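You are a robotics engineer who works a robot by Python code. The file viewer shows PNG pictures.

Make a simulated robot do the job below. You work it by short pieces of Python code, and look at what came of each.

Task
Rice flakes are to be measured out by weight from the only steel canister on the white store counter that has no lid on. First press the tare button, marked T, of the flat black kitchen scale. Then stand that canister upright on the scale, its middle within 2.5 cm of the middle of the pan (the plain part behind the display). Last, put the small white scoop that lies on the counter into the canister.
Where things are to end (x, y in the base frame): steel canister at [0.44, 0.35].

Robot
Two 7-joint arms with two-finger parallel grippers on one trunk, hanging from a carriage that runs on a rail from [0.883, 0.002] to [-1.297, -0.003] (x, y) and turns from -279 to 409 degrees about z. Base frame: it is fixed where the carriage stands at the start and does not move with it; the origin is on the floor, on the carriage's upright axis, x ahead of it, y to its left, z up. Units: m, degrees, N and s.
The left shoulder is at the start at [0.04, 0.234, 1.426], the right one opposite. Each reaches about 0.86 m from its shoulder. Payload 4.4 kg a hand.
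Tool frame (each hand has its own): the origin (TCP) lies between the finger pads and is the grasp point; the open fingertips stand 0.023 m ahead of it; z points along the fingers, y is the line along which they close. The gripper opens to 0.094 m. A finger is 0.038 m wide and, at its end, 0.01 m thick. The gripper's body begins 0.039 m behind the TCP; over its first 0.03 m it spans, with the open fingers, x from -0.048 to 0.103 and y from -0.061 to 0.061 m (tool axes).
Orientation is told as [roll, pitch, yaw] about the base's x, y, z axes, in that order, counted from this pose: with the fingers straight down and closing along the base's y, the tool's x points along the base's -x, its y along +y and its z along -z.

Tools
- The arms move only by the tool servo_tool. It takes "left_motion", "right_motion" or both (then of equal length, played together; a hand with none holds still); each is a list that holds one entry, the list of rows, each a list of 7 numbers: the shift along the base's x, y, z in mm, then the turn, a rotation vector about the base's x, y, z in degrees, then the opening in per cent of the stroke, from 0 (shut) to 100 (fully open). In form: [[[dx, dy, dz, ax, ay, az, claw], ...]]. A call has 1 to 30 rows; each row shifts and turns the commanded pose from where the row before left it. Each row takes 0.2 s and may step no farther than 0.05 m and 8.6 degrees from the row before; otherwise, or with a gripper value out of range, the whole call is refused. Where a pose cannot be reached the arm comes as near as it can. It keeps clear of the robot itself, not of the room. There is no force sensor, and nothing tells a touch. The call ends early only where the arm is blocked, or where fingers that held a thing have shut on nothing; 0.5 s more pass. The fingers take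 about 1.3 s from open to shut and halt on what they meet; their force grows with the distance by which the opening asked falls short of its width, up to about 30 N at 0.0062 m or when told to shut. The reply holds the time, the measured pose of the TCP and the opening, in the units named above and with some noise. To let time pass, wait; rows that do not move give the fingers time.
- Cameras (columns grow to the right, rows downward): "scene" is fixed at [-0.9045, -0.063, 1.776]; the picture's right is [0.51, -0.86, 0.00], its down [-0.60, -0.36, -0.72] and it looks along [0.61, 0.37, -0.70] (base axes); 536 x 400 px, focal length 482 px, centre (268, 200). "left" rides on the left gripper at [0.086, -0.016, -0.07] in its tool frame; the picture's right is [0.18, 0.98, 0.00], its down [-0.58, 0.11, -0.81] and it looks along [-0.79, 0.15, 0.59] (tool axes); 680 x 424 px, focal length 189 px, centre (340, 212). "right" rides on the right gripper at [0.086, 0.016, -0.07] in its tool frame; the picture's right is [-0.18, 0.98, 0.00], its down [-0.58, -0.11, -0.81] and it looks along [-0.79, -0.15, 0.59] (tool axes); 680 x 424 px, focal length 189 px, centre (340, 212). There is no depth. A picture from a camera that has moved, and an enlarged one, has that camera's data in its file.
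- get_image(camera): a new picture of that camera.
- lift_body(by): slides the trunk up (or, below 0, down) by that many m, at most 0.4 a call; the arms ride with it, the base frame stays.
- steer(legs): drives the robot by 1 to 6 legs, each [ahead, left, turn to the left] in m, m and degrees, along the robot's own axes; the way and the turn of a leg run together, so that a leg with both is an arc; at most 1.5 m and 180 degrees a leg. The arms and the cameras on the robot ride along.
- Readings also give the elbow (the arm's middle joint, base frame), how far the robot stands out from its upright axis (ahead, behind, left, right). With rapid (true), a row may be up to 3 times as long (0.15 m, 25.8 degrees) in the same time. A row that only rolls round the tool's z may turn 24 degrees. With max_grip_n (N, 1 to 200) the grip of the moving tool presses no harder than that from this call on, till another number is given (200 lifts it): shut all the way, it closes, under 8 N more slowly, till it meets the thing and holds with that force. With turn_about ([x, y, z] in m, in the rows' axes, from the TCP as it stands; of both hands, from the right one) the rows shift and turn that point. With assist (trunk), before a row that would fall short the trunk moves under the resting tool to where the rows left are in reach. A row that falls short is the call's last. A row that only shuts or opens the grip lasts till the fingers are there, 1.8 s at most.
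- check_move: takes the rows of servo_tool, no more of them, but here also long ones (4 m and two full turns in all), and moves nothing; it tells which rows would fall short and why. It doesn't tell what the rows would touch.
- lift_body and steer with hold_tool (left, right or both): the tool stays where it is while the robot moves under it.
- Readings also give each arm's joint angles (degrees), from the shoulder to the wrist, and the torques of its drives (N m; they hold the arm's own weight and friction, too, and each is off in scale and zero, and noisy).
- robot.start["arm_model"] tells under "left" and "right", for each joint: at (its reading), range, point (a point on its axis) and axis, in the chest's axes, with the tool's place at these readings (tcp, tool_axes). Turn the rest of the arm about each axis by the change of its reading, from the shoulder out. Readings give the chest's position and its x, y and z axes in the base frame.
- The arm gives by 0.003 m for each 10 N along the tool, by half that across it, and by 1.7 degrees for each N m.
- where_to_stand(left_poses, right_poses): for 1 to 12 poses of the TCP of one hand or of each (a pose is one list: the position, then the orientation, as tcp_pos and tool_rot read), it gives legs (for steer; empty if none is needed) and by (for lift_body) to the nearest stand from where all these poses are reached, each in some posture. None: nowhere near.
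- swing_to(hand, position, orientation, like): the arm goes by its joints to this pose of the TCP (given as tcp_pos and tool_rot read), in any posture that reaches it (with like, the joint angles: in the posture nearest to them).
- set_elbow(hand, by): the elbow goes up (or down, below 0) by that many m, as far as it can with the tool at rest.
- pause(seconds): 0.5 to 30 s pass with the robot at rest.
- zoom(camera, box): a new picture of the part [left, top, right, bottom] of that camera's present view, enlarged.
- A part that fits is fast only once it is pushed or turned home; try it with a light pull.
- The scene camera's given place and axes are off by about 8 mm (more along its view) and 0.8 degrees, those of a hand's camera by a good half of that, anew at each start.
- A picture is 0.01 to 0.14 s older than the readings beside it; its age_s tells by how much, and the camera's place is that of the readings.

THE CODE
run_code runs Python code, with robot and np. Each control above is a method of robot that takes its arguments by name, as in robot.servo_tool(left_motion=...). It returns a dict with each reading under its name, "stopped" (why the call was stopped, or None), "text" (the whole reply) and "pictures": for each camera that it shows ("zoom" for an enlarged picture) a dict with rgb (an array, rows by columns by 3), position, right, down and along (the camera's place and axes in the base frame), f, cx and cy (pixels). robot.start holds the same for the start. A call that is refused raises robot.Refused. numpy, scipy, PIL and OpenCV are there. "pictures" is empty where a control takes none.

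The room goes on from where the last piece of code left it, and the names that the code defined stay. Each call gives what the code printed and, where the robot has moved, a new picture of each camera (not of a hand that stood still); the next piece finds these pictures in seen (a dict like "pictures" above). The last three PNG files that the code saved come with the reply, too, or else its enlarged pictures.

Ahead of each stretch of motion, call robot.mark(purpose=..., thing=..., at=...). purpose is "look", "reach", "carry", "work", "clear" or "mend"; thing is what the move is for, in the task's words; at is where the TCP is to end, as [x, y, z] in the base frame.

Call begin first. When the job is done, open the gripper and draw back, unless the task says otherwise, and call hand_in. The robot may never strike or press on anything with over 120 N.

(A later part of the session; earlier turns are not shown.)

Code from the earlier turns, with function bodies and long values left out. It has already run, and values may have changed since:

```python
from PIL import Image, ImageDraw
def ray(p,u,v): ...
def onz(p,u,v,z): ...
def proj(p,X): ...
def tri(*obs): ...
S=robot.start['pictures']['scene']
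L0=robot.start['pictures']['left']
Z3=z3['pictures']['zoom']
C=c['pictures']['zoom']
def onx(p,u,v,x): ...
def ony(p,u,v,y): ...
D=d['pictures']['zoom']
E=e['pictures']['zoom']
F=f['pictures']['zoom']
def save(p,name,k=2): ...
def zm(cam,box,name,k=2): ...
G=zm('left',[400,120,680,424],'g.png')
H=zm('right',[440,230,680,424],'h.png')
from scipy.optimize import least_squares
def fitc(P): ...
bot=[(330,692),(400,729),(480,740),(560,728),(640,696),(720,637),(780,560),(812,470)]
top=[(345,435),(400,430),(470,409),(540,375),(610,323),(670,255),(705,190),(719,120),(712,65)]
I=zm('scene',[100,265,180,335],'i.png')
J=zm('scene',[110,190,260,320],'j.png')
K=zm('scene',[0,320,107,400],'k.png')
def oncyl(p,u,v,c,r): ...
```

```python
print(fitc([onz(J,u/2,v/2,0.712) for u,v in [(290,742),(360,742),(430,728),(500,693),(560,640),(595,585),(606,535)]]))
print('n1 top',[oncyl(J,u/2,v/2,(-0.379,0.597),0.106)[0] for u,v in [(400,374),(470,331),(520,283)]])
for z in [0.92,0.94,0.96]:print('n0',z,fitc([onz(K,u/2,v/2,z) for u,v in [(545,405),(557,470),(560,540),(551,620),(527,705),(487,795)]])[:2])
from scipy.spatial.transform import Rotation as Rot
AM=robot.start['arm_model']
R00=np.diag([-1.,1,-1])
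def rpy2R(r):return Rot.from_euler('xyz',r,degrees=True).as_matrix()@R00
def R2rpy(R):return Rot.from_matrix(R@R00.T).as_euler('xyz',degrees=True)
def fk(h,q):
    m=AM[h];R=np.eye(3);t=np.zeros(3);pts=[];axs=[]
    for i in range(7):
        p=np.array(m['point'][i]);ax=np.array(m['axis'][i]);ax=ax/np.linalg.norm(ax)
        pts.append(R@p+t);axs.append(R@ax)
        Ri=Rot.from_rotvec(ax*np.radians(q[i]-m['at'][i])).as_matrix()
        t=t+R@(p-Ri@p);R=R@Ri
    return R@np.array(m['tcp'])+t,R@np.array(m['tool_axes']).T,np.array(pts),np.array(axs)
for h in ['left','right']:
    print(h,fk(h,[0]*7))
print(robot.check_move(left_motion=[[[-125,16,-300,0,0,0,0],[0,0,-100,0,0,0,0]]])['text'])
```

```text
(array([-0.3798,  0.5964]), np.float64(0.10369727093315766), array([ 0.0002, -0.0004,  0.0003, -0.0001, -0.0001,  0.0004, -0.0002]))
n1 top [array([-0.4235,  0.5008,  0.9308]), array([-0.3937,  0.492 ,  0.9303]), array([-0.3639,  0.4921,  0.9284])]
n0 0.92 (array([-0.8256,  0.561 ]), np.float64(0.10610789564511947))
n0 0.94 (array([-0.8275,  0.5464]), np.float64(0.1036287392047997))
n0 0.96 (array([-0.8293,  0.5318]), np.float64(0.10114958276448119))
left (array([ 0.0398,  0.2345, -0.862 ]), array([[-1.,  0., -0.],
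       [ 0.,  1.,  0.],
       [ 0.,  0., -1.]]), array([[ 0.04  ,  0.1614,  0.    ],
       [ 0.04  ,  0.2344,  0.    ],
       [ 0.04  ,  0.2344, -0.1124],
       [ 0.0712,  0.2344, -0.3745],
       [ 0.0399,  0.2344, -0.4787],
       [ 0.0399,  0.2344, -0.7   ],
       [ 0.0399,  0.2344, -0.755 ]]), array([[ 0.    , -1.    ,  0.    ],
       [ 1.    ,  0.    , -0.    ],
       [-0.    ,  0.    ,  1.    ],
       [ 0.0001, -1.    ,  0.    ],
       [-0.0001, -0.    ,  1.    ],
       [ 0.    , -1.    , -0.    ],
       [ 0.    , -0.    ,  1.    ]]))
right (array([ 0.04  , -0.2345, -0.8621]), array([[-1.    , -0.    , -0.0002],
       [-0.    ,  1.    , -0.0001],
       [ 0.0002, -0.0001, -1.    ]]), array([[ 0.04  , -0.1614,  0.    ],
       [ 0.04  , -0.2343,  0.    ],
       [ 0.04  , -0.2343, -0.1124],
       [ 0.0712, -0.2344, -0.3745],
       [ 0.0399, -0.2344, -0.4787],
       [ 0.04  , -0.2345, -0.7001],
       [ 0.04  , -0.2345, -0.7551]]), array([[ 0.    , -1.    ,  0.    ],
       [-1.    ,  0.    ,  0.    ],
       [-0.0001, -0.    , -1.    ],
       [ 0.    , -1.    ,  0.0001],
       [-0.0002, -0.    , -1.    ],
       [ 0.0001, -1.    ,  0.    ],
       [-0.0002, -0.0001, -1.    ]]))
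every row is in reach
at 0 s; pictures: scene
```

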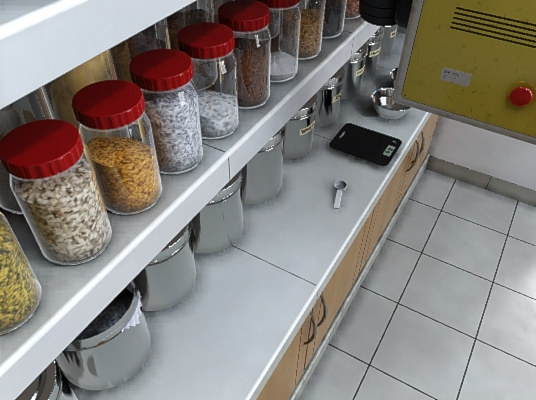

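```python
def Rz(a):return Rot.from_euler('z',a,degrees=True).as_matrix()
def fkw(h,q,base):
    c=np.array([base[0],0,base[2]]);Rb=Rz(base[1]);t,R,p,ax=fk(h,q)
    return Rb@t+c,Rb@R,p@Rb.T+c,ax@Rb.T
def ik(h,pos,R,base,q0,j3=None,w=1e-4):
    rg=np.array(AM[h]['range']);q0=np.clip(np.array(q0,float),rg[:,0]+.01,rg[:,1]-.01)
    def f(q):
        t,Rq,p,_=fkw(h,q,base)
        r=list(t-pos)+list(0.3*Rot.from_matrix(Rq@R.T).as_rotvec())+list(w*np.radians(q-q0))
        if j3 is not None:r.append(0.01*np.radians(q[2]-j3))
        return r
    s=least_squares(f,q0,bounds=(rg[:,0],rg[:,1]),x_scale=50)
    return s.x,np.linalg.norm(s.fun[:6]),fkw(h,s.x,base)[2][3]
for H_ in [1.25,1.32,1.38,1.426]:
    print('H',H_)
    for nm,h,pos,rpy,b_,q0 in [('Lgrasp','left',[-0.677,0.495,0.90],[0,0,135],(-0.6,90,H_),[30,10,45,90,140,80,130]),
                           ('Lcarry','left',[-0.689,0.29,0.95],[0,0,125],(-0.6,90,H_),[30,10,45,90,140,80,130]),
                           ('Rcarry','right',[-0.50,0.359,0.95],[0,-20,95],(-0.6,90,H_),[30,10,-45,90,-140,80,-130]),
                           ('Lscoop','left',[0.13,0.30,0.74],[0,0,18],(0.44,90,H_),[30,10,45,90,140,80,130])]:
        for j3 in [35,55,75]:
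            q,e_,el=ik(h,np.array(pos),rpy2R(rpy),b_,q0,j3 if h=='left' else -j3)
            print('  ',nm,q.round(0),round(e_,4),el.round(3))
r=robot.where_to_stand(left_poses=[[-0.677,0.495,0.90,0,0,135]],right_poses=[[-0.5,0.57,0.95,0,-20,95]]);print(r['text'])
```

```text
H 1.25
   Lgrasp [ 25. -23.  22. 101. 148. 115. 172.] 0.1994 [-0.699  0.215  0.946]
   Lgrasp [ 25. -23.  22. 101. 148. 115. 172.] 0.1994 [-0.699  0.215  0.946]
   Lgrasp [ 25. -23.  22. 101. 148. 115. 172.] 0.1994 [-0.699  0.215  0.946]
   Lcarry [-14. -23.  -4. 143. 148. 115. 172.] 0.1623 [-0.686 -0.015  0.909]
   Lcarry [-14. -23.  -4. 143. 148. 115. 172.] 0.1623 [-0.686 -0.015  0.909]
   Lcarry [-14. -23.  -4. 143. 148. 115. 172.] 0.1623 [-0.686 -0.015  0.909]
   Rcarry [  24.   25.  -50.  135. -158.  115. -122.] 0.0003 [-0.232  0.2    0.938]
   Rcarry [  28.   27.  -55.  135. -155.  113. -117.] 0.0 [-0.216  0.218  0.955]
   Rcarry [  47.   35.  -75.  135. -144.  103.  -99.] 0.0 [-0.176  0.282  1.033]
   Lscoop [ -4. -23.  35. 113. 164.  96.  68.] 0.0 [0.333 0.044 0.896]
   Lscoop [ -3. -23.  36. 113. 163.  96.  68.] 0.0002 [0.335 0.046 0.897]
   Lscoop [ -3. -23.  36. 113. 163.  96.  68.] 0.0003 [0.335 0.046 0.897]
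H 1.32
   Lgrasp [ 24. -23.  27.  94. 154. 110. 172.] 0.2022 [-0.701  0.207  1.011]
   Lgrasp [ 24. -23.  27.  94. 154. 110. 172.] 0.2022 [-0.701  0.207  1.011]
   Lgrasp [ 24. -23.  27.  94. 154. 110. 172.] 0.2022 [-0.701  0.207  1.011]
   Lcarry [-13. -23.   3. 135. 154. 115. 172.] 0.1531 [-0.69  -0.006  0.976]
   Lcarry [-13. -23.   3. 135. 154. 115. 172.] 0.1531 [-0.69  -0.006  0.976]
   Lcarry [-13. -23.   3. 135. 154. 115. 172.] 0.1531 [-0.69  -0.006  0.976]
   Rcarry [  19.   27.  -54.  128. -164.  103. -123.] 0.0003 [-0.216  0.168  1.   ]
   Rcarry [  19.   28.  -55.  128. -164.  102. -122.] 0.0 [-0.213  0.171  1.003]
   Rcarry [  37.   35.  -75.  128. -154.   96. -105.] 0.0 [-0.176  0.242  1.066]
   Lscoop [ -2. -23.  39. 100. 164.  84.  67.] 0.0001 [0.332 0.051 0.966]
   Lscoop [ -2. -23.  40. 100. 164.  84.  67.] 0.0001 [0.333 0.052 0.967]
   Lscoop [ -2. -23.  40. 100. 164.  84.  67.] 0.0003 [0.333 0.053 0.967]
H 1.38
   Lgrasp [ 27. -23.  40.  75. 158.  91. 172.] 0.1983 [-0.707  0.223  1.078]
   Lgrasp [ 27. -23.  40.  75. 158.  91. 172.] 0.1983 [-0.707  0.223  1.078]
   Lgrasp [ 27. -23.  40.  75. 158.  91. 172.] 0.1983 [-0.707  0.224  1.078]
   Lcarry [-11. -23.   8. 128. 158. 115. 172.] 0.1545 [-0.692  0.004  1.034]
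   Lcarry [-11. -23.   8. 128. 158. 115. 172.] 0.1545 [-0.692  0.004  1.034]
   Lcarry [-11. -23.   8. 128. 158. 115. 172.] 0.1545 [-0.692  0.004  1.034]
   Rcarry [  23.   32.  -65.  120. -164.   90. -116.] 0.0007 [-0.193  0.181  1.077]
   Rcarry [  23.   32.  -66.  120. -164.   90. -115.] 0.0003 [-0.193  0.182  1.078]
   Rcarry [  31.   34.  -75.  120. -161.   88. -108.] 0.0 [-0.181  0.214  1.103]
   Lscoop [  0. -21.  43.  88. 164.  74.  68.] 0.0001 [0.321 0.063 1.023]
   Lscoop [  2. -23.  47.  88. 162.  73.  64.] 0.0001 [0.331 0.075 1.027]
   Lscoop [  2. -23.  47.  88. 162.  73.  64.] 0.0003 [0.331 0.075 1.027]
H 1.426
   Lgrasp [ 74. -23. 147.  63.  86.  34. 172.] 0.0999 [-0.704  0.371  1.305]
   Lgrasp [ 74. -23. 147.  63.  86.  34. 172.] 0.0999 [-0.704  0.371  1.305]
   Lgrasp [ 74. -23. 147.  63.  86.  34. 172.] 0.0999 [-0.704  0.371  1.305]
   Lcarry [-13. -23.  12. 120. 164. 104. 172.] 0.157 [-0.694 -0.01   1.081]
   Lcarry [-13. -23.  12. 120. 164. 104. 172.] 0.157 [-0.694 -0.01   1.081]
   Lcarry [-13. -23.  12. 120. 164. 104. 172.] 0.157 [-0.694 -0.01   1.081]
   Rcarry [  28.   33.  -76.  114. -164.   82. -109.] 0.0012 [-0.187  0.2    1.137]
   Rcarry [  28.   33.  -76.  114. -164.   82. -109.] 0.0006 [-0.187  0.202  1.138]
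   Rcarry [  28.   33.  -77.  114. -164.   81. -108.] 0.0001 [-0.186  0.203  1.139]
   Lscoop [  2. -18.  45.  76. 164.  65.  69.] 0.0002 [0.303 0.075 1.065]
   Lscoop [  7. -22.  55.  76. 159.  63.  62.] 0.0 [0.324 0.101 1.074]
   Lscoop [  8. -23.  58.  76. 158.  63.  60.] 0.0003 [0.328 0.108 1.077]
legs: [[-0.4525, -0.0011, 0.0], [0.0, 0.0, 90.0]]
by: -0.2
at 0 s; pictures: scene
```

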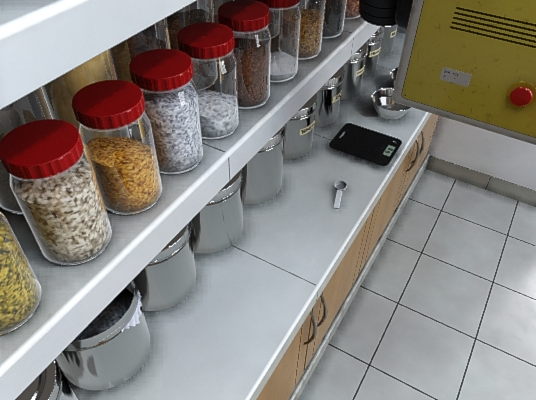

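```python
def follow(h,q,base,p1,R1,n=20):
    p0,R0_,_,_=fkw(h,q,base);rv=Rot.from_matrix(R1@R0_.T).as_rotvec()
    for s in np.linspace(0,1,n+1)[1:]:
        q,e_,el=ik(h,p0+s*(np.array(p1)-p0),Rot.from_rotvec(rv*s).as_matrix()@R0_,base,q,w=1e-3)
    return q,e_,el
def simswing(h,q0,q1,base,n=10):
    for s in np.linspace(0,1,n+1):
        t,R,p,_=fkw(h,q0+s*(q1-q0),base);print('   ',round(s,1),'tcp',t.round(3),'wrist',p[5].round(3),'elb',p[3].round(3),'z',R[:,2].round(2))
for H_ in [1.426,1.33]:
    b_=(0,0,H_)
    q,e_,el=follow('left',np.array(AM['left']['at']),b_,[0.503,0.252,0.83],rpy2R([0,0,0]));print(H_,q.round(0),e_,el)
    q1,e_,el=ik('left',np.array([0.33,0.09,0.96+H_-1.33]),Rot.from_euler('y',-28,degrees=True).as_matrix()@rpy2R([0,0,45]),b_,[20,10,45,110,-30,-80,0],45);print(q1.round(0),e_,el)
    simswing('left',q,q1,b_)
for H_ in [1.28,1.33,1.38]:
  for nm,pos,rpy in [('g',[-0.677,0.495,0.90],[0,0,135]),('c',[-0.689,0.29,0.95],[0,0,125])]:
    for j3 in [30,50,70]:
        q,e_,el=ik('left',np.array(pos),rpy2R(rpy),(-0.6,90,H_),[20,10,45,110,-30,-80,0],j3);print(H_,nm,q.round(0),round(e_,4),el.round(3))
print(proj(S,[[0.2,-0.45,0],[0.45,-0.2,0],[0.0,-0.3,0],[0.2,-0.45,1.0]]))
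print(onx(S,395,100,-0.094))
```

```text
1.426 [ 70. -15. 147.  61.  75.  27. 132.] 5.245768222834889e-07 [0.3762 0.1558 1.2776]
[-21. -23. -16. 132. -27. -85.  41.] 0.000413028538954184 [-0.0563  0.0802  1.0971]
    0.0 tcp [0.503 0.252 0.83 ] wrist [0.503 0.252 0.992] elb [0.376 0.156 1.278] z [ 0. -0. -1.]
    0.1 tcp [0.43  0.405 0.824] wrist [0.438 0.33  0.967] elb [0.352 0.157 1.231] z [-0.05  0.46 -0.89]
    0.2 tcp [0.4   0.518 0.872] wrist [0.391 0.393 0.975] elb [0.321 0.156 1.189] z [ 0.06  0.77 -0.64]
    0.3 tcp [0.412 0.574 0.939] wrist [0.365 0.433 1.004] elb [0.286 0.153 1.154] z [ 0.29  0.87 -0.4 ]
    0.4 tcp [0.447 0.572 0.997] wrist [0.358 0.443 1.04 ] elb [0.246 0.148 1.124] z [ 0.55  0.79 -0.27]
    0.5 tcp [0.484 0.522 1.03 ] wrist [0.363 0.424 1.075] elb [0.202 0.14  1.1  ] z [ 0.74  0.61 -0.28]
    0.6 tcp [0.504 0.441 1.04 ] wrist [0.369 0.377 1.103] elb [0.155 0.13  1.084] z [ 0.83  0.4  -0.39]
    0.7 tcp [0.497 0.346 1.036] wrist [0.365 0.31  1.124] elb [0.104 0.119 1.074] z [ 0.81  0.22 -0.54]
    0.8 tcp [0.462 0.249 1.032] wrist [0.345 0.233 1.142] elb [0.051 0.106 1.073] z [ 0.72  0.1  -0.68]
    0.9 tcp [0.404 0.162 1.036] wrist [0.307 0.156 1.166] elb [-0.003  0.093  1.08 ] z [ 0.6   0.04 -0.8 ]
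    1.0 tcp [0.33  0.09  1.056] wrist [0.254 0.09  1.199] elb [-0.056  0.08   1.097] z [ 0.47 -0.   -0.88]
1.33 [ 84. -21. 147.  81.  85.  31. 119.] 5.663271028534884e-07 [0.3925 0.119  1.2695]
[-21. -23. -16. 132. -27. -85.  41.] 0.0004130286601576617 [-0.0563  0.0802  1.0011]
    0.0 tcp [0.503 0.252 0.83 ] wrist [0.503 0.252 0.992] elb [0.393 0.119 1.27 ] z [-0.  0. -1.]
    0.1 tcp [0.437 0.412 0.83 ] wrist [0.451 0.334 0.971] elb [0.379 0.124 1.211] z [-0.09  0.49 -0.87]
    0.2 tcp [0.405 0.529 0.887] wrist [0.41  0.395 0.978] elb [0.356 0.127 1.157] z [-0.03  0.82 -0.57]
    0.3 tcp [0.415 0.585 0.963] wrist [0.385 0.431 1.003] elb [0.324 0.127 1.108] z [ 0.18  0.95 -0.25]
    0.4 tcp [0.452 0.581 1.024] wrist [0.377 0.438 1.033] elb [0.285 0.126 1.066] z [ 0.47  0.88 -0.05]
    0.5 tcp [0.495 0.528 1.053] wrist [0.378 0.417 1.059] elb [0.239 0.122 1.031] z [ 0.73  0.69 -0.03]
    0.6 tcp [0.522 0.444 1.048] wrist [0.379 0.371 1.074] elb [0.186 0.116 1.005] z [ 0.88  0.45 -0.16]
    0.7 tcp [0.518 0.346 1.021] wrist [0.372 0.307 1.08 ] elb [0.129 0.108 0.987] z [ 0.9   0.24 -0.37]
    0.8 tcp [0.48  0.249 0.988] wrist [0.349 0.233 1.082] elb [0.069 0.099 0.98 ] z [ 0.81  0.1  -0.58]
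    0.9 tcp [0.415 0.162 0.964] wrist [0.309 0.158 1.087] elb [0.006 0.09  0.985] z [ 0.65  0.03 -0.76]
    1.0 tcp [0.33 0.09 0.96] wrist [0.254 0.09  1.103] elb [-0.056  0.08   1.001] z [ 0.47 -0.   -0.88]
1.28 g [  19.  -23.   -1.   93.  -23. -112.   45.] 0.0002 [-0.688  0.183  0.965]
1.28 g [  19.  -23.   -1.   93.  -23. -112.   45.] 0.0003 [-0.688  0.183  0.965]
1.28 g [  19.  -23.   -1.   93.  -23. -112.   45.] 0.0004 [-0.688  0.183  0.965]
1.28 c [ -16.  -23.  -18.  134.  -31. -115.   30.] 0.0387 [-0.679 -0.026  0.944]
1.28 c [ -16.  -23.  -18.  134.  -31. -115.   30.] 0.0387 [-0.679 -0.025  0.944]
1.28 c [ -16.  -23.  -18.  134.  -31. -115.   30.] 0.0387 [-0.679 -0.025  0.944]
1.33 g [  17.  -23.    1.   87.  -23. -104.   45.] 0.0002 [-0.689  0.173  1.01 ]
1.33 g [  17.  -23.    1.   87.  -23. -104.   45.] 0.0003 [-0.689  0.173  1.01 ]
1.33 g [  17.  -23.    1.   87.  -23. -104.   45.] 0.0004 [-0.689  0.173  1.01 ]
1.33 c [ -15.  -23.  -14.  129.  -28. -115.   31.] 0.0053 [-0.681 -0.018  0.992]
1.33 c [ -15.  -23.  -14.  129.  -28. -115.   31.] 0.0053 [-0.681 -0.018  0.992]
1.33 c [ -15.  -23.  -14.  129.  -28. -115.   31.] 0.0053 [-0.681 -0.018  0.992]
1.38 g [ 17. -23.   4.  80. -23. -96.  45.] 0.0002 [-0.69   0.169  1.058]
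1.38 g [ 17. -23.   4.  80. -23. -96.  45.] 0.0003 [-0.69   0.169  1.058]
1.38 g [ 17. -23.   4.  80. -23. -96.  45.] 0.0004 [-0.69   0.169  1.058]
1.38 c [ -17.  -23.  -11.  122.  -26. -107.   31.] 0.0003 [-0.683 -0.029  1.043]
1.38 c [ -17.  -23.  -11.  122.  -26. -107.   31.] 0.0004 [-0.683 -0.029  1.043]
1.38 c [ -17.  -23.  -11.  122.  -26. -107.   31.] 0.0005 [-0.683 -0.029  1.043]
[[511.5221 402.6248]
 [461.2922 321.0052]
 [455.9963 429.4087]
 [669.0717 213.9319]]
[-0.094   0.1356  1.2662]
at 0 s; pictures: none, as the robot has not moved
```

```python
def shelf_clear(p):
    # least distance of the arm's centre lines from the shelf's lower front corner region
    out=[]
    for a_,b__ in [(p[1],p[3]),(p[3],p[5])]:
        P=a_+np.linspace(0,1,40)[:,None]*(b__-a_)
        out.append(np.min(np.hypot(np.maximum(0.355-P[:,1],0),np.maximum(1.155-P[:,2],0))))
    return np.round(out,3)
for H_ in [1.2,1.28]:
  for xc in [-1.15,-1.2]:
    print('H',H_,'xc',xc)
    for nm,pos,rpy,dx in [('ready',[-0.61,0.33,0.96],[25,0,-6],0),('over',[-0.614,0.465,0.94],[25,0,-6],0),('grasp',[-0.614,0.465,0.892],[0,0,-6],0),('out',[-0.614,0.246,0.95],[0,0,-6],0),('scoop',[0.135,0.30,0.74],[0,0,17],1.044),('drop',[0.41,0.31,0.98],[15,0,0],1.044)]:
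        for j3 in [35,60]:
            b_=(xc+dx,0,H_)
            q,e_,el=ik('left',np.array(pos),rpy2R(rpy),b_,[50,-10,50,70,130,80,150],j3);print('  ',nm,q.round(0),round(e_,4),el.round(3),shelf_clear(fkw('left',q,b_)[2]))
for u,v in [(330,745),(415,655),(490,515),(520,370)]:
    r=oncyl(I,u/2,v/2,(-0.6036,0.5688),0.107)
    if r: print(r[0],np.degrees(np.arctan2(r[0][0]+0.6036,0.5688-r[0][1])))
```

```text
H 1.2 xc -1.15
   ready [ 41. -23.  30.  99. 118. 103. 129.] 0.0 [-0.858  0.103  0.954] [0.121 0.105]
   ready [ 41. -23.  30.  99. 118. 103. 129.] 0.0002 [-0.858  0.103  0.954] [0.121 0.105]
   over [ 41.  -6.  35.  93. 132. 102. 125.] 0.0 [-0.844  0.212  0.935] [0.121 0.068]
   over [ 56. -20.  60.  93. 112.  83. 113.] 0.0 [-0.801  0.135  1.011] [0.121 0.068]
   grasp [ 43.   0.  41.  83. 151. 115. 128.] 0.0001 [-0.838  0.256  0.941] [0.117 0.101]
   grasp [ 54.  -9.  60.  83. 130. 105. 115.] 0.0 [-0.799  0.203  0.992] [0.121 0.101]
   out [ 41. -23.  30.  95. 138. 115. 140.] 0.0381 [-0.858  0.102  0.954] [0.121 0.122]
   out [ 41. -23.  30.  95. 138. 115. 140.] 0.0381 [-0.858  0.102  0.954] [0.121 0.122]
   scoop [-12. -23.  29. 128. 164. 105. 158.] 0.0132 [-0.114  0.102  0.852] [0.121 0.258]
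   scoop [-12. -23.  29. 127. 164. 105. 158.] 0.0132 [-0.114  0.102  0.852] [0.121 0.258]
   drop [ 43. -23.  30. 104. 121. 115. 132.] 0.0046 [0.191 0.102 0.96 ] [0.121 0.088]
   drop [ 43. -23.  30. 104. 121. 115. 132.] 0.0046 [0.191 0.102 0.96 ] [0.121 0.088]
H 1.2 xc -1.2
   ready [ 48. -22.  35.  87. 116.  99. 134.] 0.0 [-0.879  0.108  0.985] [0.121 0.105]
   ready [ 49. -23.  36.  87. 115.  98. 133.] 0.0002 [-0.878  0.105  0.988] [0.121 0.105]
   over [ 47.  -5.  35.  81. 131.  99. 130.] 0.0 [-0.869  0.222  0.963] [0.121 0.068]
   over [ 60. -16.  60.  81. 110.  82. 120.] 0.0 [-0.835  0.156  1.028] [0.121 0.068]
   grasp [ 47.   5.  35.  70. 157. 111. 137.] 0.0 [-0.871  0.284  0.965] [0.109 0.101]
   grasp [ 58.  -6.  60.  70. 129. 100. 122.] 0.0 [-0.833  0.225  1.016] [0.121 0.101]
   out [ 49. -23.  34.  86. 135. 115. 142.] 0.0074 [-0.879  0.104  0.988] [0.121 0.117]
   out [ 49. -23.  34.  86. 135. 115. 142.] 0.0074 [-0.878  0.104  0.988] [0.121 0.117]
   scoop [ -5. -23.  31. 122. 163. 105. 158.] 0.0 [-0.12   0.103  0.848] [0.121 0.259]
   scoop [ -5. -23.  31. 122. 163. 105. 158.] 0.0002 [-0.12   0.103  0.848] [0.121 0.259]
   drop [ 49. -23.  35.  92. 120. 110. 136.] 0.0 [0.168 0.104 0.99 ] [0.121 0.089]
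   drop [ 49. -23.  35.  92. 120. 110. 136.] 0.0002 [0.168 0.104 0.991] [0.121 0.089]
H 1.28 xc -1.15
   ready [ 35. -23.  32.  94. 123.  95. 135.] 0.0 [-0.886  0.103  1.008] [0.121 0.105]
   ready [ 35. -23.  32.  94. 123.  95. 135.] 0.0002 [-0.886  0.103  1.009] [0.121 0.105]
   over [ 35.  -6.  35.  87. 137.  95. 132.] 0.0 [-0.875  0.216  0.987] [0.121 0.068]
   over [ 49. -18.  60.  87. 118.  78. 119.] 0.0 [-0.826  0.144  1.051] [0.121 0.068]
   grasp [ 35.   4.  35.  76. 163. 107. 137.] 0.0 [-0.876  0.281  0.989] [0.1   0.101]
   grasp [ 47.  -7.  60.  76. 137.  97. 120.] 0.0 [-0.823  0.214  1.038] [0.121 0.101]
   out [ 35. -23.  29.  94. 143. 113. 143.] 0.0 [-0.888  0.102  1.007] [0.121 0.117]
   out [ 35. -23.  29.  94. 143. 113. 143.] 0.0002 [-0.888  0.102  1.007] [0.121 0.117]
   scoop [-13. -23.  31. 113. 164.  91. 161.] 0.0209 [-0.116  0.103  0.932] [0.121 0.261]
   scoop [-13. -23.  31. 113. 164.  91. 160.] 0.0209 [-0.116  0.103  0.931] [0.121 0.261]
   drop [ 35. -23.  31. 100. 128. 108. 138.] 0.0 [0.158 0.103 1.009] [0.121 0.089]
   drop [ 35. -23.  31. 100. 128. 108. 138.] 0.0002 [0.159 0.103 1.009] [0.121 0.089]
H 1.28 xc -1.2
   ready [ 42. -21.  35.  82. 121.  92. 140.] 0.0 [-0.902  0.118  1.033] [0.121 0.105]
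   ready [ 44. -23.  39.  82. 118.  89. 139.] 0.0002 [-0.897  0.106  1.044] [0.121 0.105]
   over [ 41.  -4.  35.  75. 135.  91. 137.] 0.0 [-0.893  0.229  1.016] [0.121 0.068]
   over [ 53. -14.  60.  75. 115.  76. 126.] 0.0 [-0.855  0.169  1.071] [0.121 0.068]
   grasp [ 43.   6.  35.  61. 161. 100. 140.] 0.0 [-0.89   0.291  1.025] [0.09  0.101]
   grasp [ 53.  -3.  60.  61. 135.  92. 127.] 0.0 [-0.852  0.241  1.065] [0.117 0.095]
   out [ 43. -23.  35.  82. 140. 107. 145.] 0.0 [-0.901  0.108  1.039] [0.121 0.117]
   out [ 43. -23.  36.  82. 139. 107. 144.] 0.0002 [-0.9    0.105  1.041] [0.121 0.117]
   scoop [ -6. -23.  34. 109. 164.  91. 159.] 0.003 [-0.124  0.104  0.928] [0.121 0.259]
   scoop [ -5. -23.  34. 109. 164.  91. 159.] 0.003 [-0.124  0.104  0.928] [0.121 0.259]
   drop [ 42. -22.  35.  88. 126. 103. 142.] 0.0 [0.142 0.11  1.036] [0.121 0.089]
   drop [ 43. -23.  37.  88. 124. 102. 141.] 0.0002 [0.143 0.105 1.041] [0.121 0.089]
[-0.6093  0.462   0.893 ] -3.056754834217671
[-0.5866  0.4632  0.8902] 9.129548114861086
[-0.5563  0.4728  0.8881] 26.255218237165806
[-0.5233  0.4981  0.8747] 48.66691132910143
at 0 s; pictures: none, as the robot has not moved
```

```python
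last=robot.start
cmd={'left':dict(p=np.array([0.6272,0.2342,1.155]),R=rpy2R([0,0,0]),g=100.)}
def show(r,h='left'):
    print('stopped',r['stopped'],'t',r['clock'],'| tcp',r[h+'_tcp_pos'],r[h+'_tool_rot'],'w',r[h+'_gripper_width'],'\n q',r[h+'_joint angles'],'tau',r[h+'_joint torques'],'\n elbow',r[h+'_elbow'],'chest',r['chest position'],r['robot x, y, heading'])
def sync(r,h='left'):
    cmd[h]['p']=np.array(r[h+'_tcp_pos']);cmd[h]['R']=rpy2R(r[h+'_tool_rot'])
def rows_path(pts,n,h='left',ease=True):
    # pts: list of (pos,R,grip); smooth path through them
    from scipy.interpolate import PchipInterpolator
    c_=cmd[h];P=[c_['p']]+[np.array(p[0],float) for p in pts]
    RV=[np.zeros(3)]+[Rot.from_matrix(p[1]@c_['R'].T).as_rotvec() for p in pts]
    Gs=[c_['g']]+[p[2] for p in pts]
    Y=np.c_[np.array(P),np.array(RV),Gs]
    ds=np.linalg.norm(np.diff(Y[:,:3],axis=0),axis=1)+0.15*np.linalg.norm(np.diff(Y[:,3:6],axis=0),axis=1)+1e-6
    s=np.r_[0,np.cumsum(ds)];s/=s[-1];fi=PchipInterpolator(s,Y)
    t=np.linspace(0,1,n+1)
    if ease:t=0.3*t+0.7*(0.5-0.5*np.cos(np.pi*t))
    W=fi(t);rows=[]
    for i in range(n):
        dR=(Rot.from_rotvec(W[i+1,3:6])*Rot.from_rotvec(W[i,3:6]).inv()).as_rotvec(degrees=True)
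        rows.append([float(x) for x in list((W[i+1,:3]-W[i,:3])*1000)+list(dR)+[np.clip(W[i+1,6],0,100)]])
    return rows,W
def go(pts,n,h='left',ease=True,**kw):
    global last
    rows,W=rows_path(pts,n,h,ease)
    r=robot.servo_tool(**{h+'_motion':[rows]},**kw);last=r
    cmd[h].update(p=np.array(pts[-1][0],float),R=pts[-1][1],g=pts[-1][2])
    if r['stopped']:sync(r,h);print(r['text'])
    show(r,h);return r
robot.mark(purpose='reach',thing='tare button T of the kitchen scale',at=[0.503,0.252,0.76])
r=robot.lift_body(by=-0.07);show(r);sync(r)
r=go([([0.503,0.252,0.83],rpy2R([0,0,0]),0)],11)
P1=robot.get_image(camera='left')['pictures']['left'];save(P1,'p1.png')
E2=zm('scene',[340,90,430,160],'e2.png')
```

```text
stopped None t 1.4 | tcp [0.6278, 0.2339, 1.0862] [0.1, -0.1, 0.0] w 0.0939 
 q [105.3, -23.5, 140.4, 74.2, 59.1, 54.1, 146.0] tau [25.75, 0.1, -4.95, 0.13, -0.42, 0.27, -0.03] 
 elbow [0.3865, 0.0997, 1.4263] chest [0.0005, 0.0005, 1.3547] [-0.0026, 0.0017, 0.2]
stopped None t 4.0 | tcp [0.4976, 0.251, 0.8293] [0.0, 0.3, -0.1] w 0.0 
 q [80.7, -19.5, 146.9, 77.3, 84.9, 29.9, 120.4] tau [24.21, -1.17, -3.05, 3.4, -0.2, 0.34, -0.29] 
 elbow [0.3897, 0.1263, 1.2742] chest [-0.0009, 0.0019, 1.3557] [-0.0026, 0.0017, 0.2]
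at 4 s; pictures: scene, right, left, p1.png, e2.png
```

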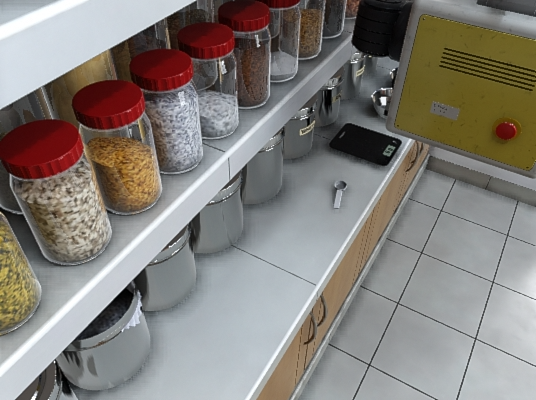

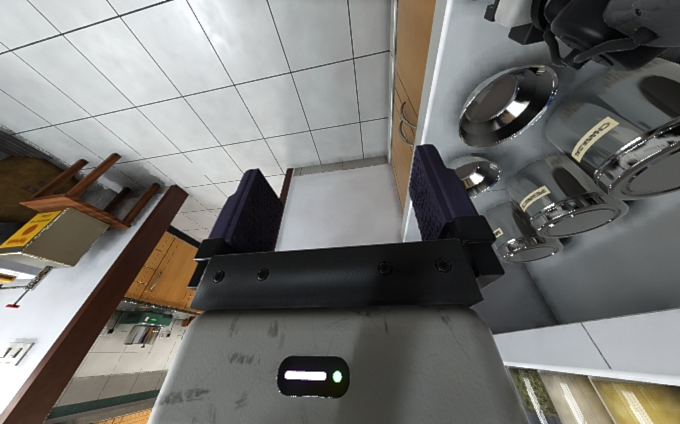

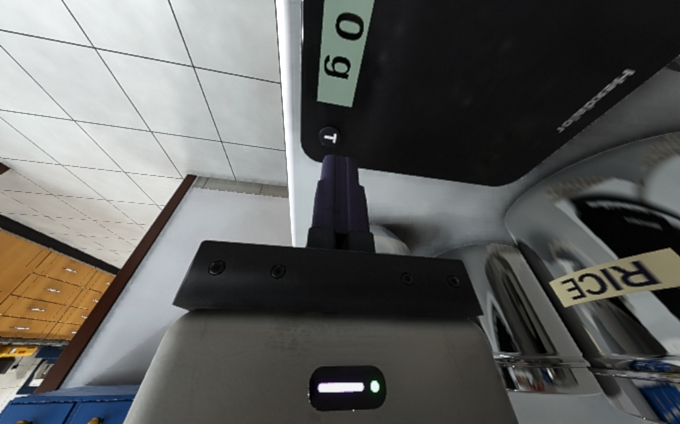

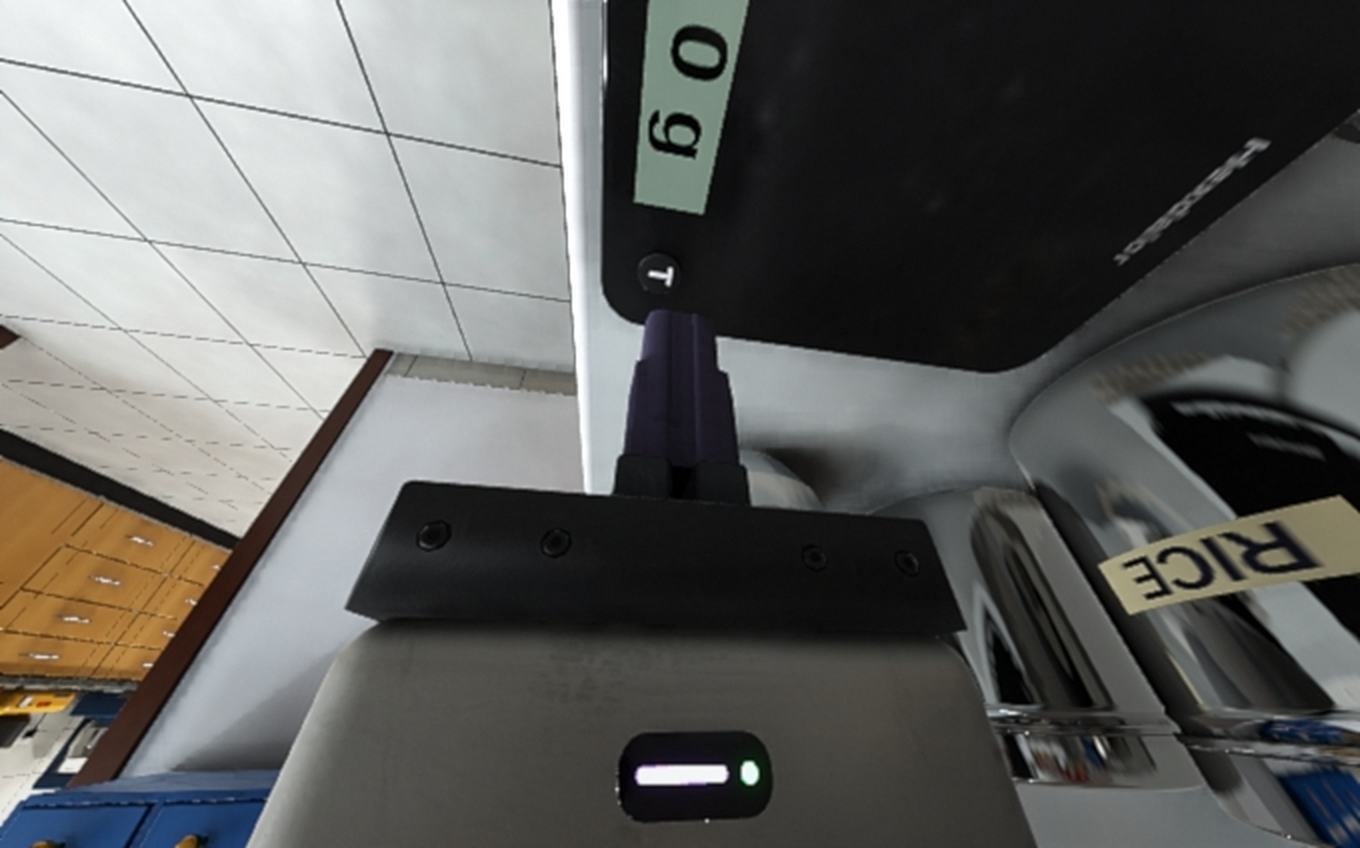

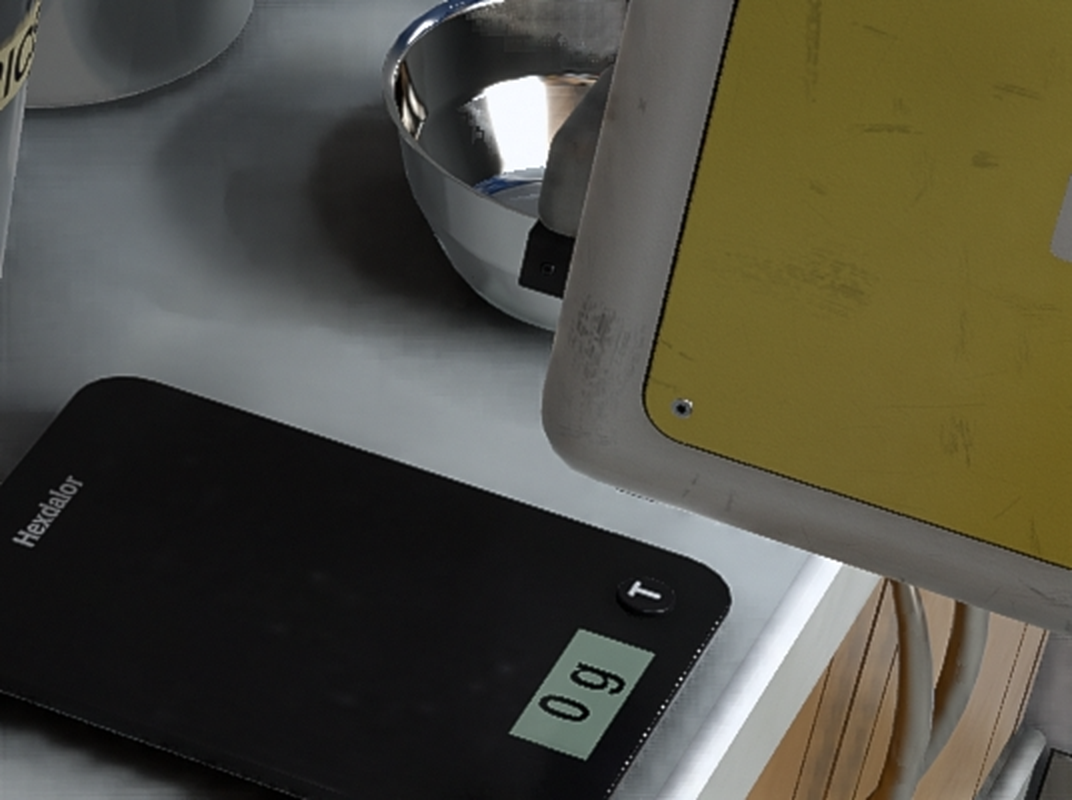

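```python
r=robot.get_image(camera='left');print(r['text']);print({a:b for a,b in P1.items() if a!='rgb'})
pairs=[((660,275),(864,361)),((704,214),(797,401)),((634,203),(874,427)),((1270,143),(221,316)),((1250,138),(205,309))]
for (u,v),(a_,b__) in pairs:print(tri((P1,u/2,v/2),(E,a_/2,b__/2)))
for z in [0.72,0.73,0.74,0.75]:
    Hh=np.array([onz(P1,u/2,v/2,z) for (u,v),_ in pairs]);Ss=np.array([onz(E,u/2,v/2,z) for _,(u,v) in pairs])
    print(z,'T',Hh[0],Ss[0],'len',np.linalg.norm(Hh[2]-Hh[3]),np.linalg.norm(Ss[2]-Ss[3]),Hh[3],Ss[3])
Q=zm('left',[270,90,410,180],'q.png')
Q2=zm('right',[470,0,680,130],'q2.png')
Q3=zm('right',[470,290,680,424],'q3.png')
```

```text
taken
{'position': array([0.4119, 0.2358, 0.8989]), 'right': array([-0.1832,  0.9831, -0.0004]), 'down': array([0.5858, 0.1095, 0.803 ]), 'along': array([ 0.7895,  0.1469, -0.5959]), 'f': 188.7, 'cx': 340.0, 'cy': 212.0, 'age_s': 0.022}
(array([0.5243, 0.2515, 0.7145]), [0.0056586232843065225, 0.005658623284306643])
(array([0.4908, 0.2642, 0.7159]), [0.002321752681554085, 0.002321752681554229])
(array([0.4876, 0.2354, 0.7208]), [0.006269847861937917, 0.006269847861937895])
(array([0.4163, 0.427 , 0.7453]), [0.009652406168103842, 0.00965240616810386])
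(array([0.4186, 0.4317, 0.7398]), [0.005694930443583709, 0.00569493044358398])
0.72 T [0.5232 0.2459 0.72  ] [0.514  0.2549 0.72  ] len 0.2555974171323222 0.1954853871884556 [0.4219 0.4758 0.72  ] [0.4355 0.4302 0.72  ]
0.73 T [0.517  0.2453 0.73  ] [0.5006 0.2519 0.73  ] len 0.241310250160141 0.1936341998097771 [0.4214 0.4624 0.73  ] [0.4228 0.4256 0.73  ]
0.74 T [0.5108 0.2448 0.74  ] [0.4872 0.2489 0.74  ] len 0.22702308318795975 0.19178301243109844 [0.4208 0.449  0.74  ] [0.4101 0.4209 0.74  ]
0.75 T [0.5045 0.2442 0.75  ] [0.4737 0.2458 0.75  ] len 0.21273591621577848 0.18993182505241976 [0.4202 0.4355 0.75  ] [0.3975 0.4162 0.75  ]
at 4 s; pictures: q.png, q2.png, q3.png
```

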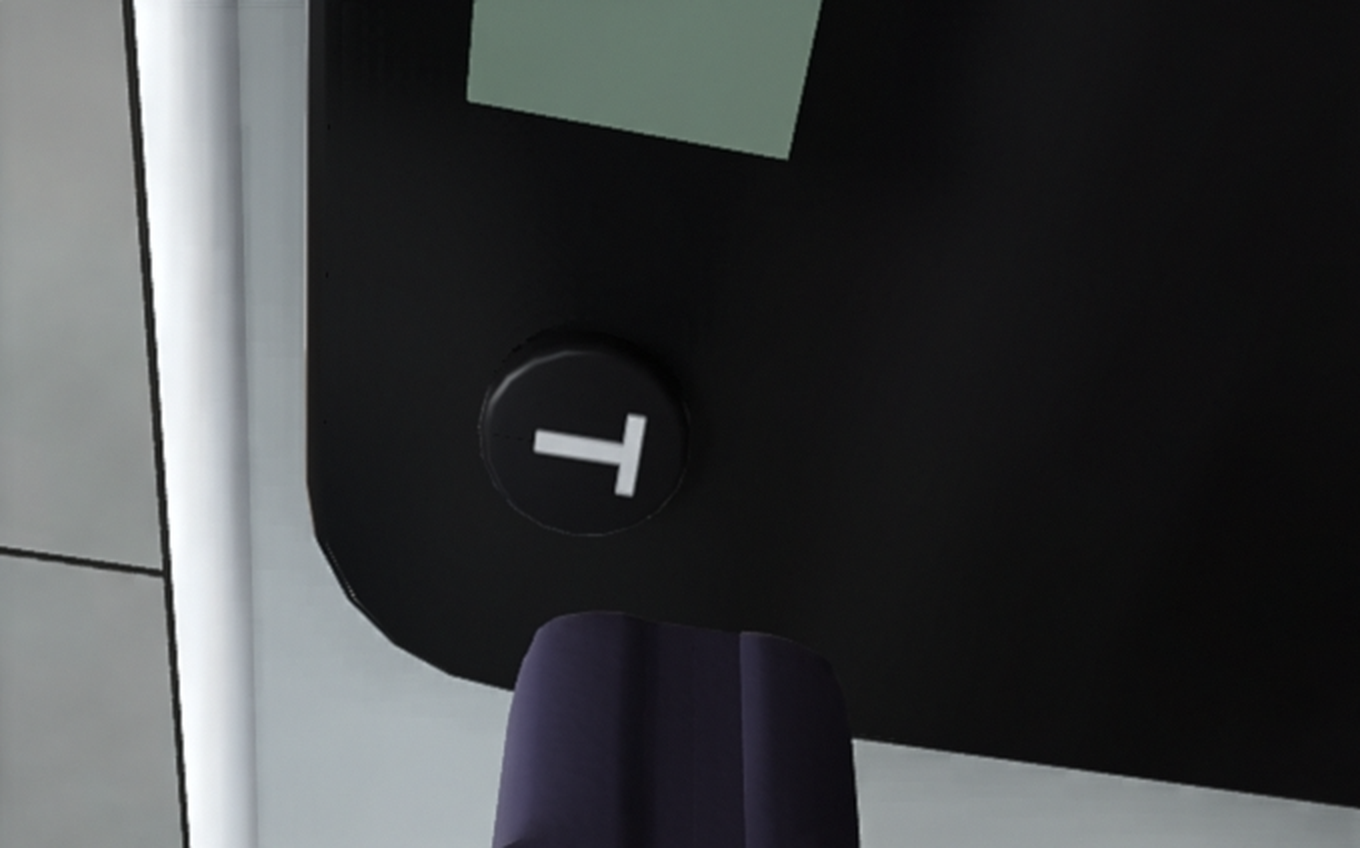

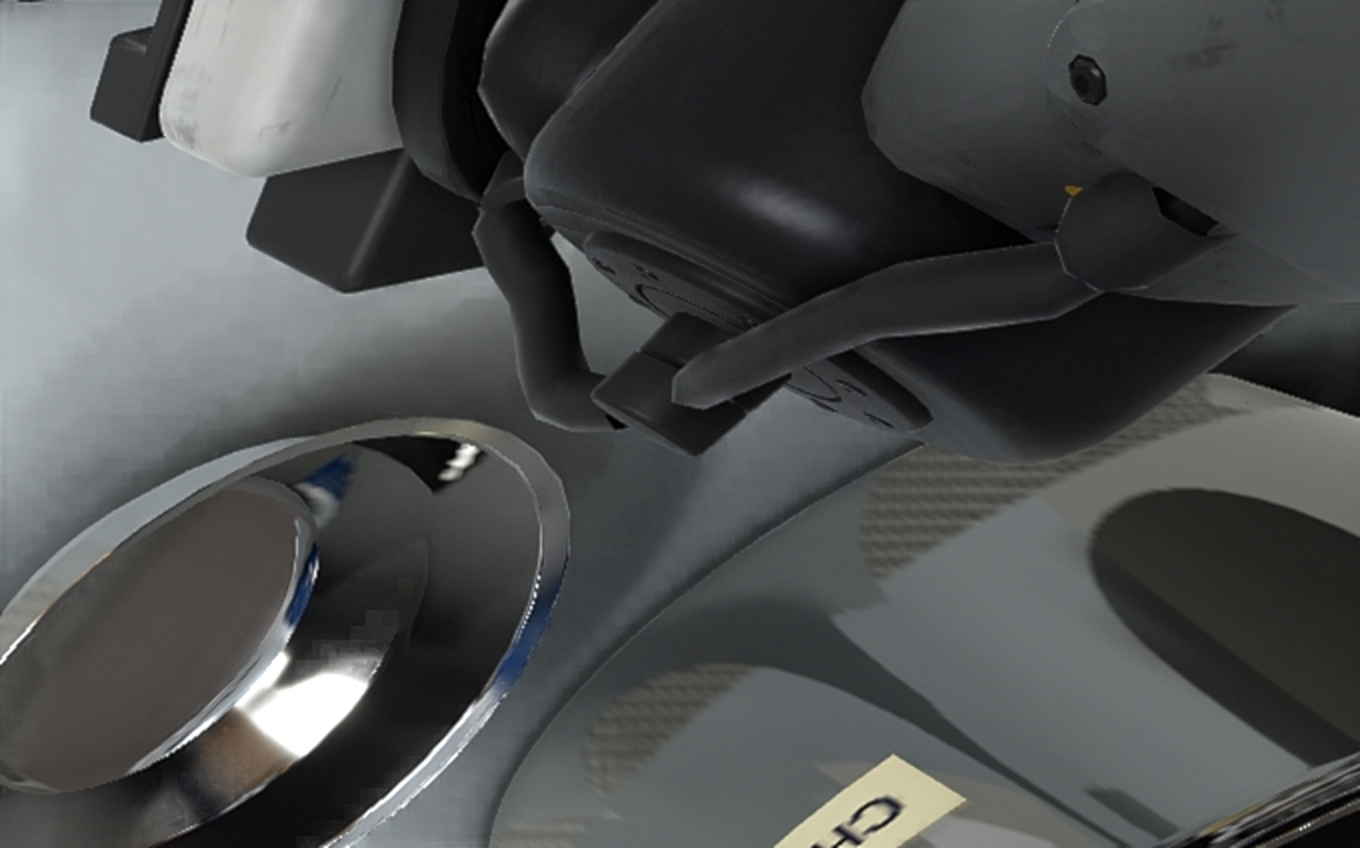

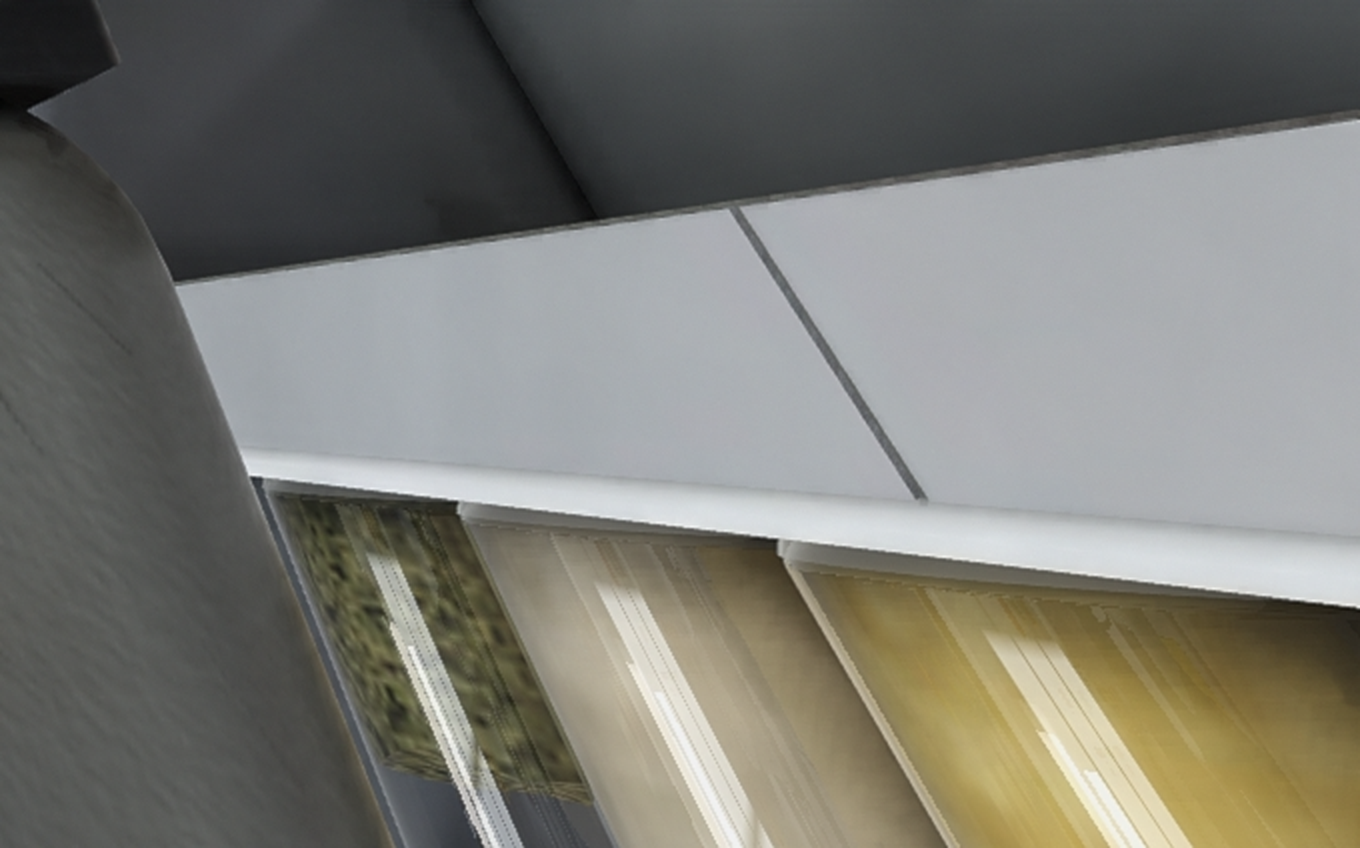

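```python
QR2=Q2;QR3=Q3;R1=seen['right']
U1=zm('left',[165,140,495,330],'u1.png')
U2=zm('left',[530,50,680,150],'u2.png')
im=Image.fromarray(L0['rgb']).crop((160,130,500,330)).resize((1360,800),Image.LANCZOS).point(lambda v:min(255,int(255*(v/255)**0.6)));im.save('u3.png')
```

```text
at 4 s; pictures: u1.png, u2.png, u3.png
```

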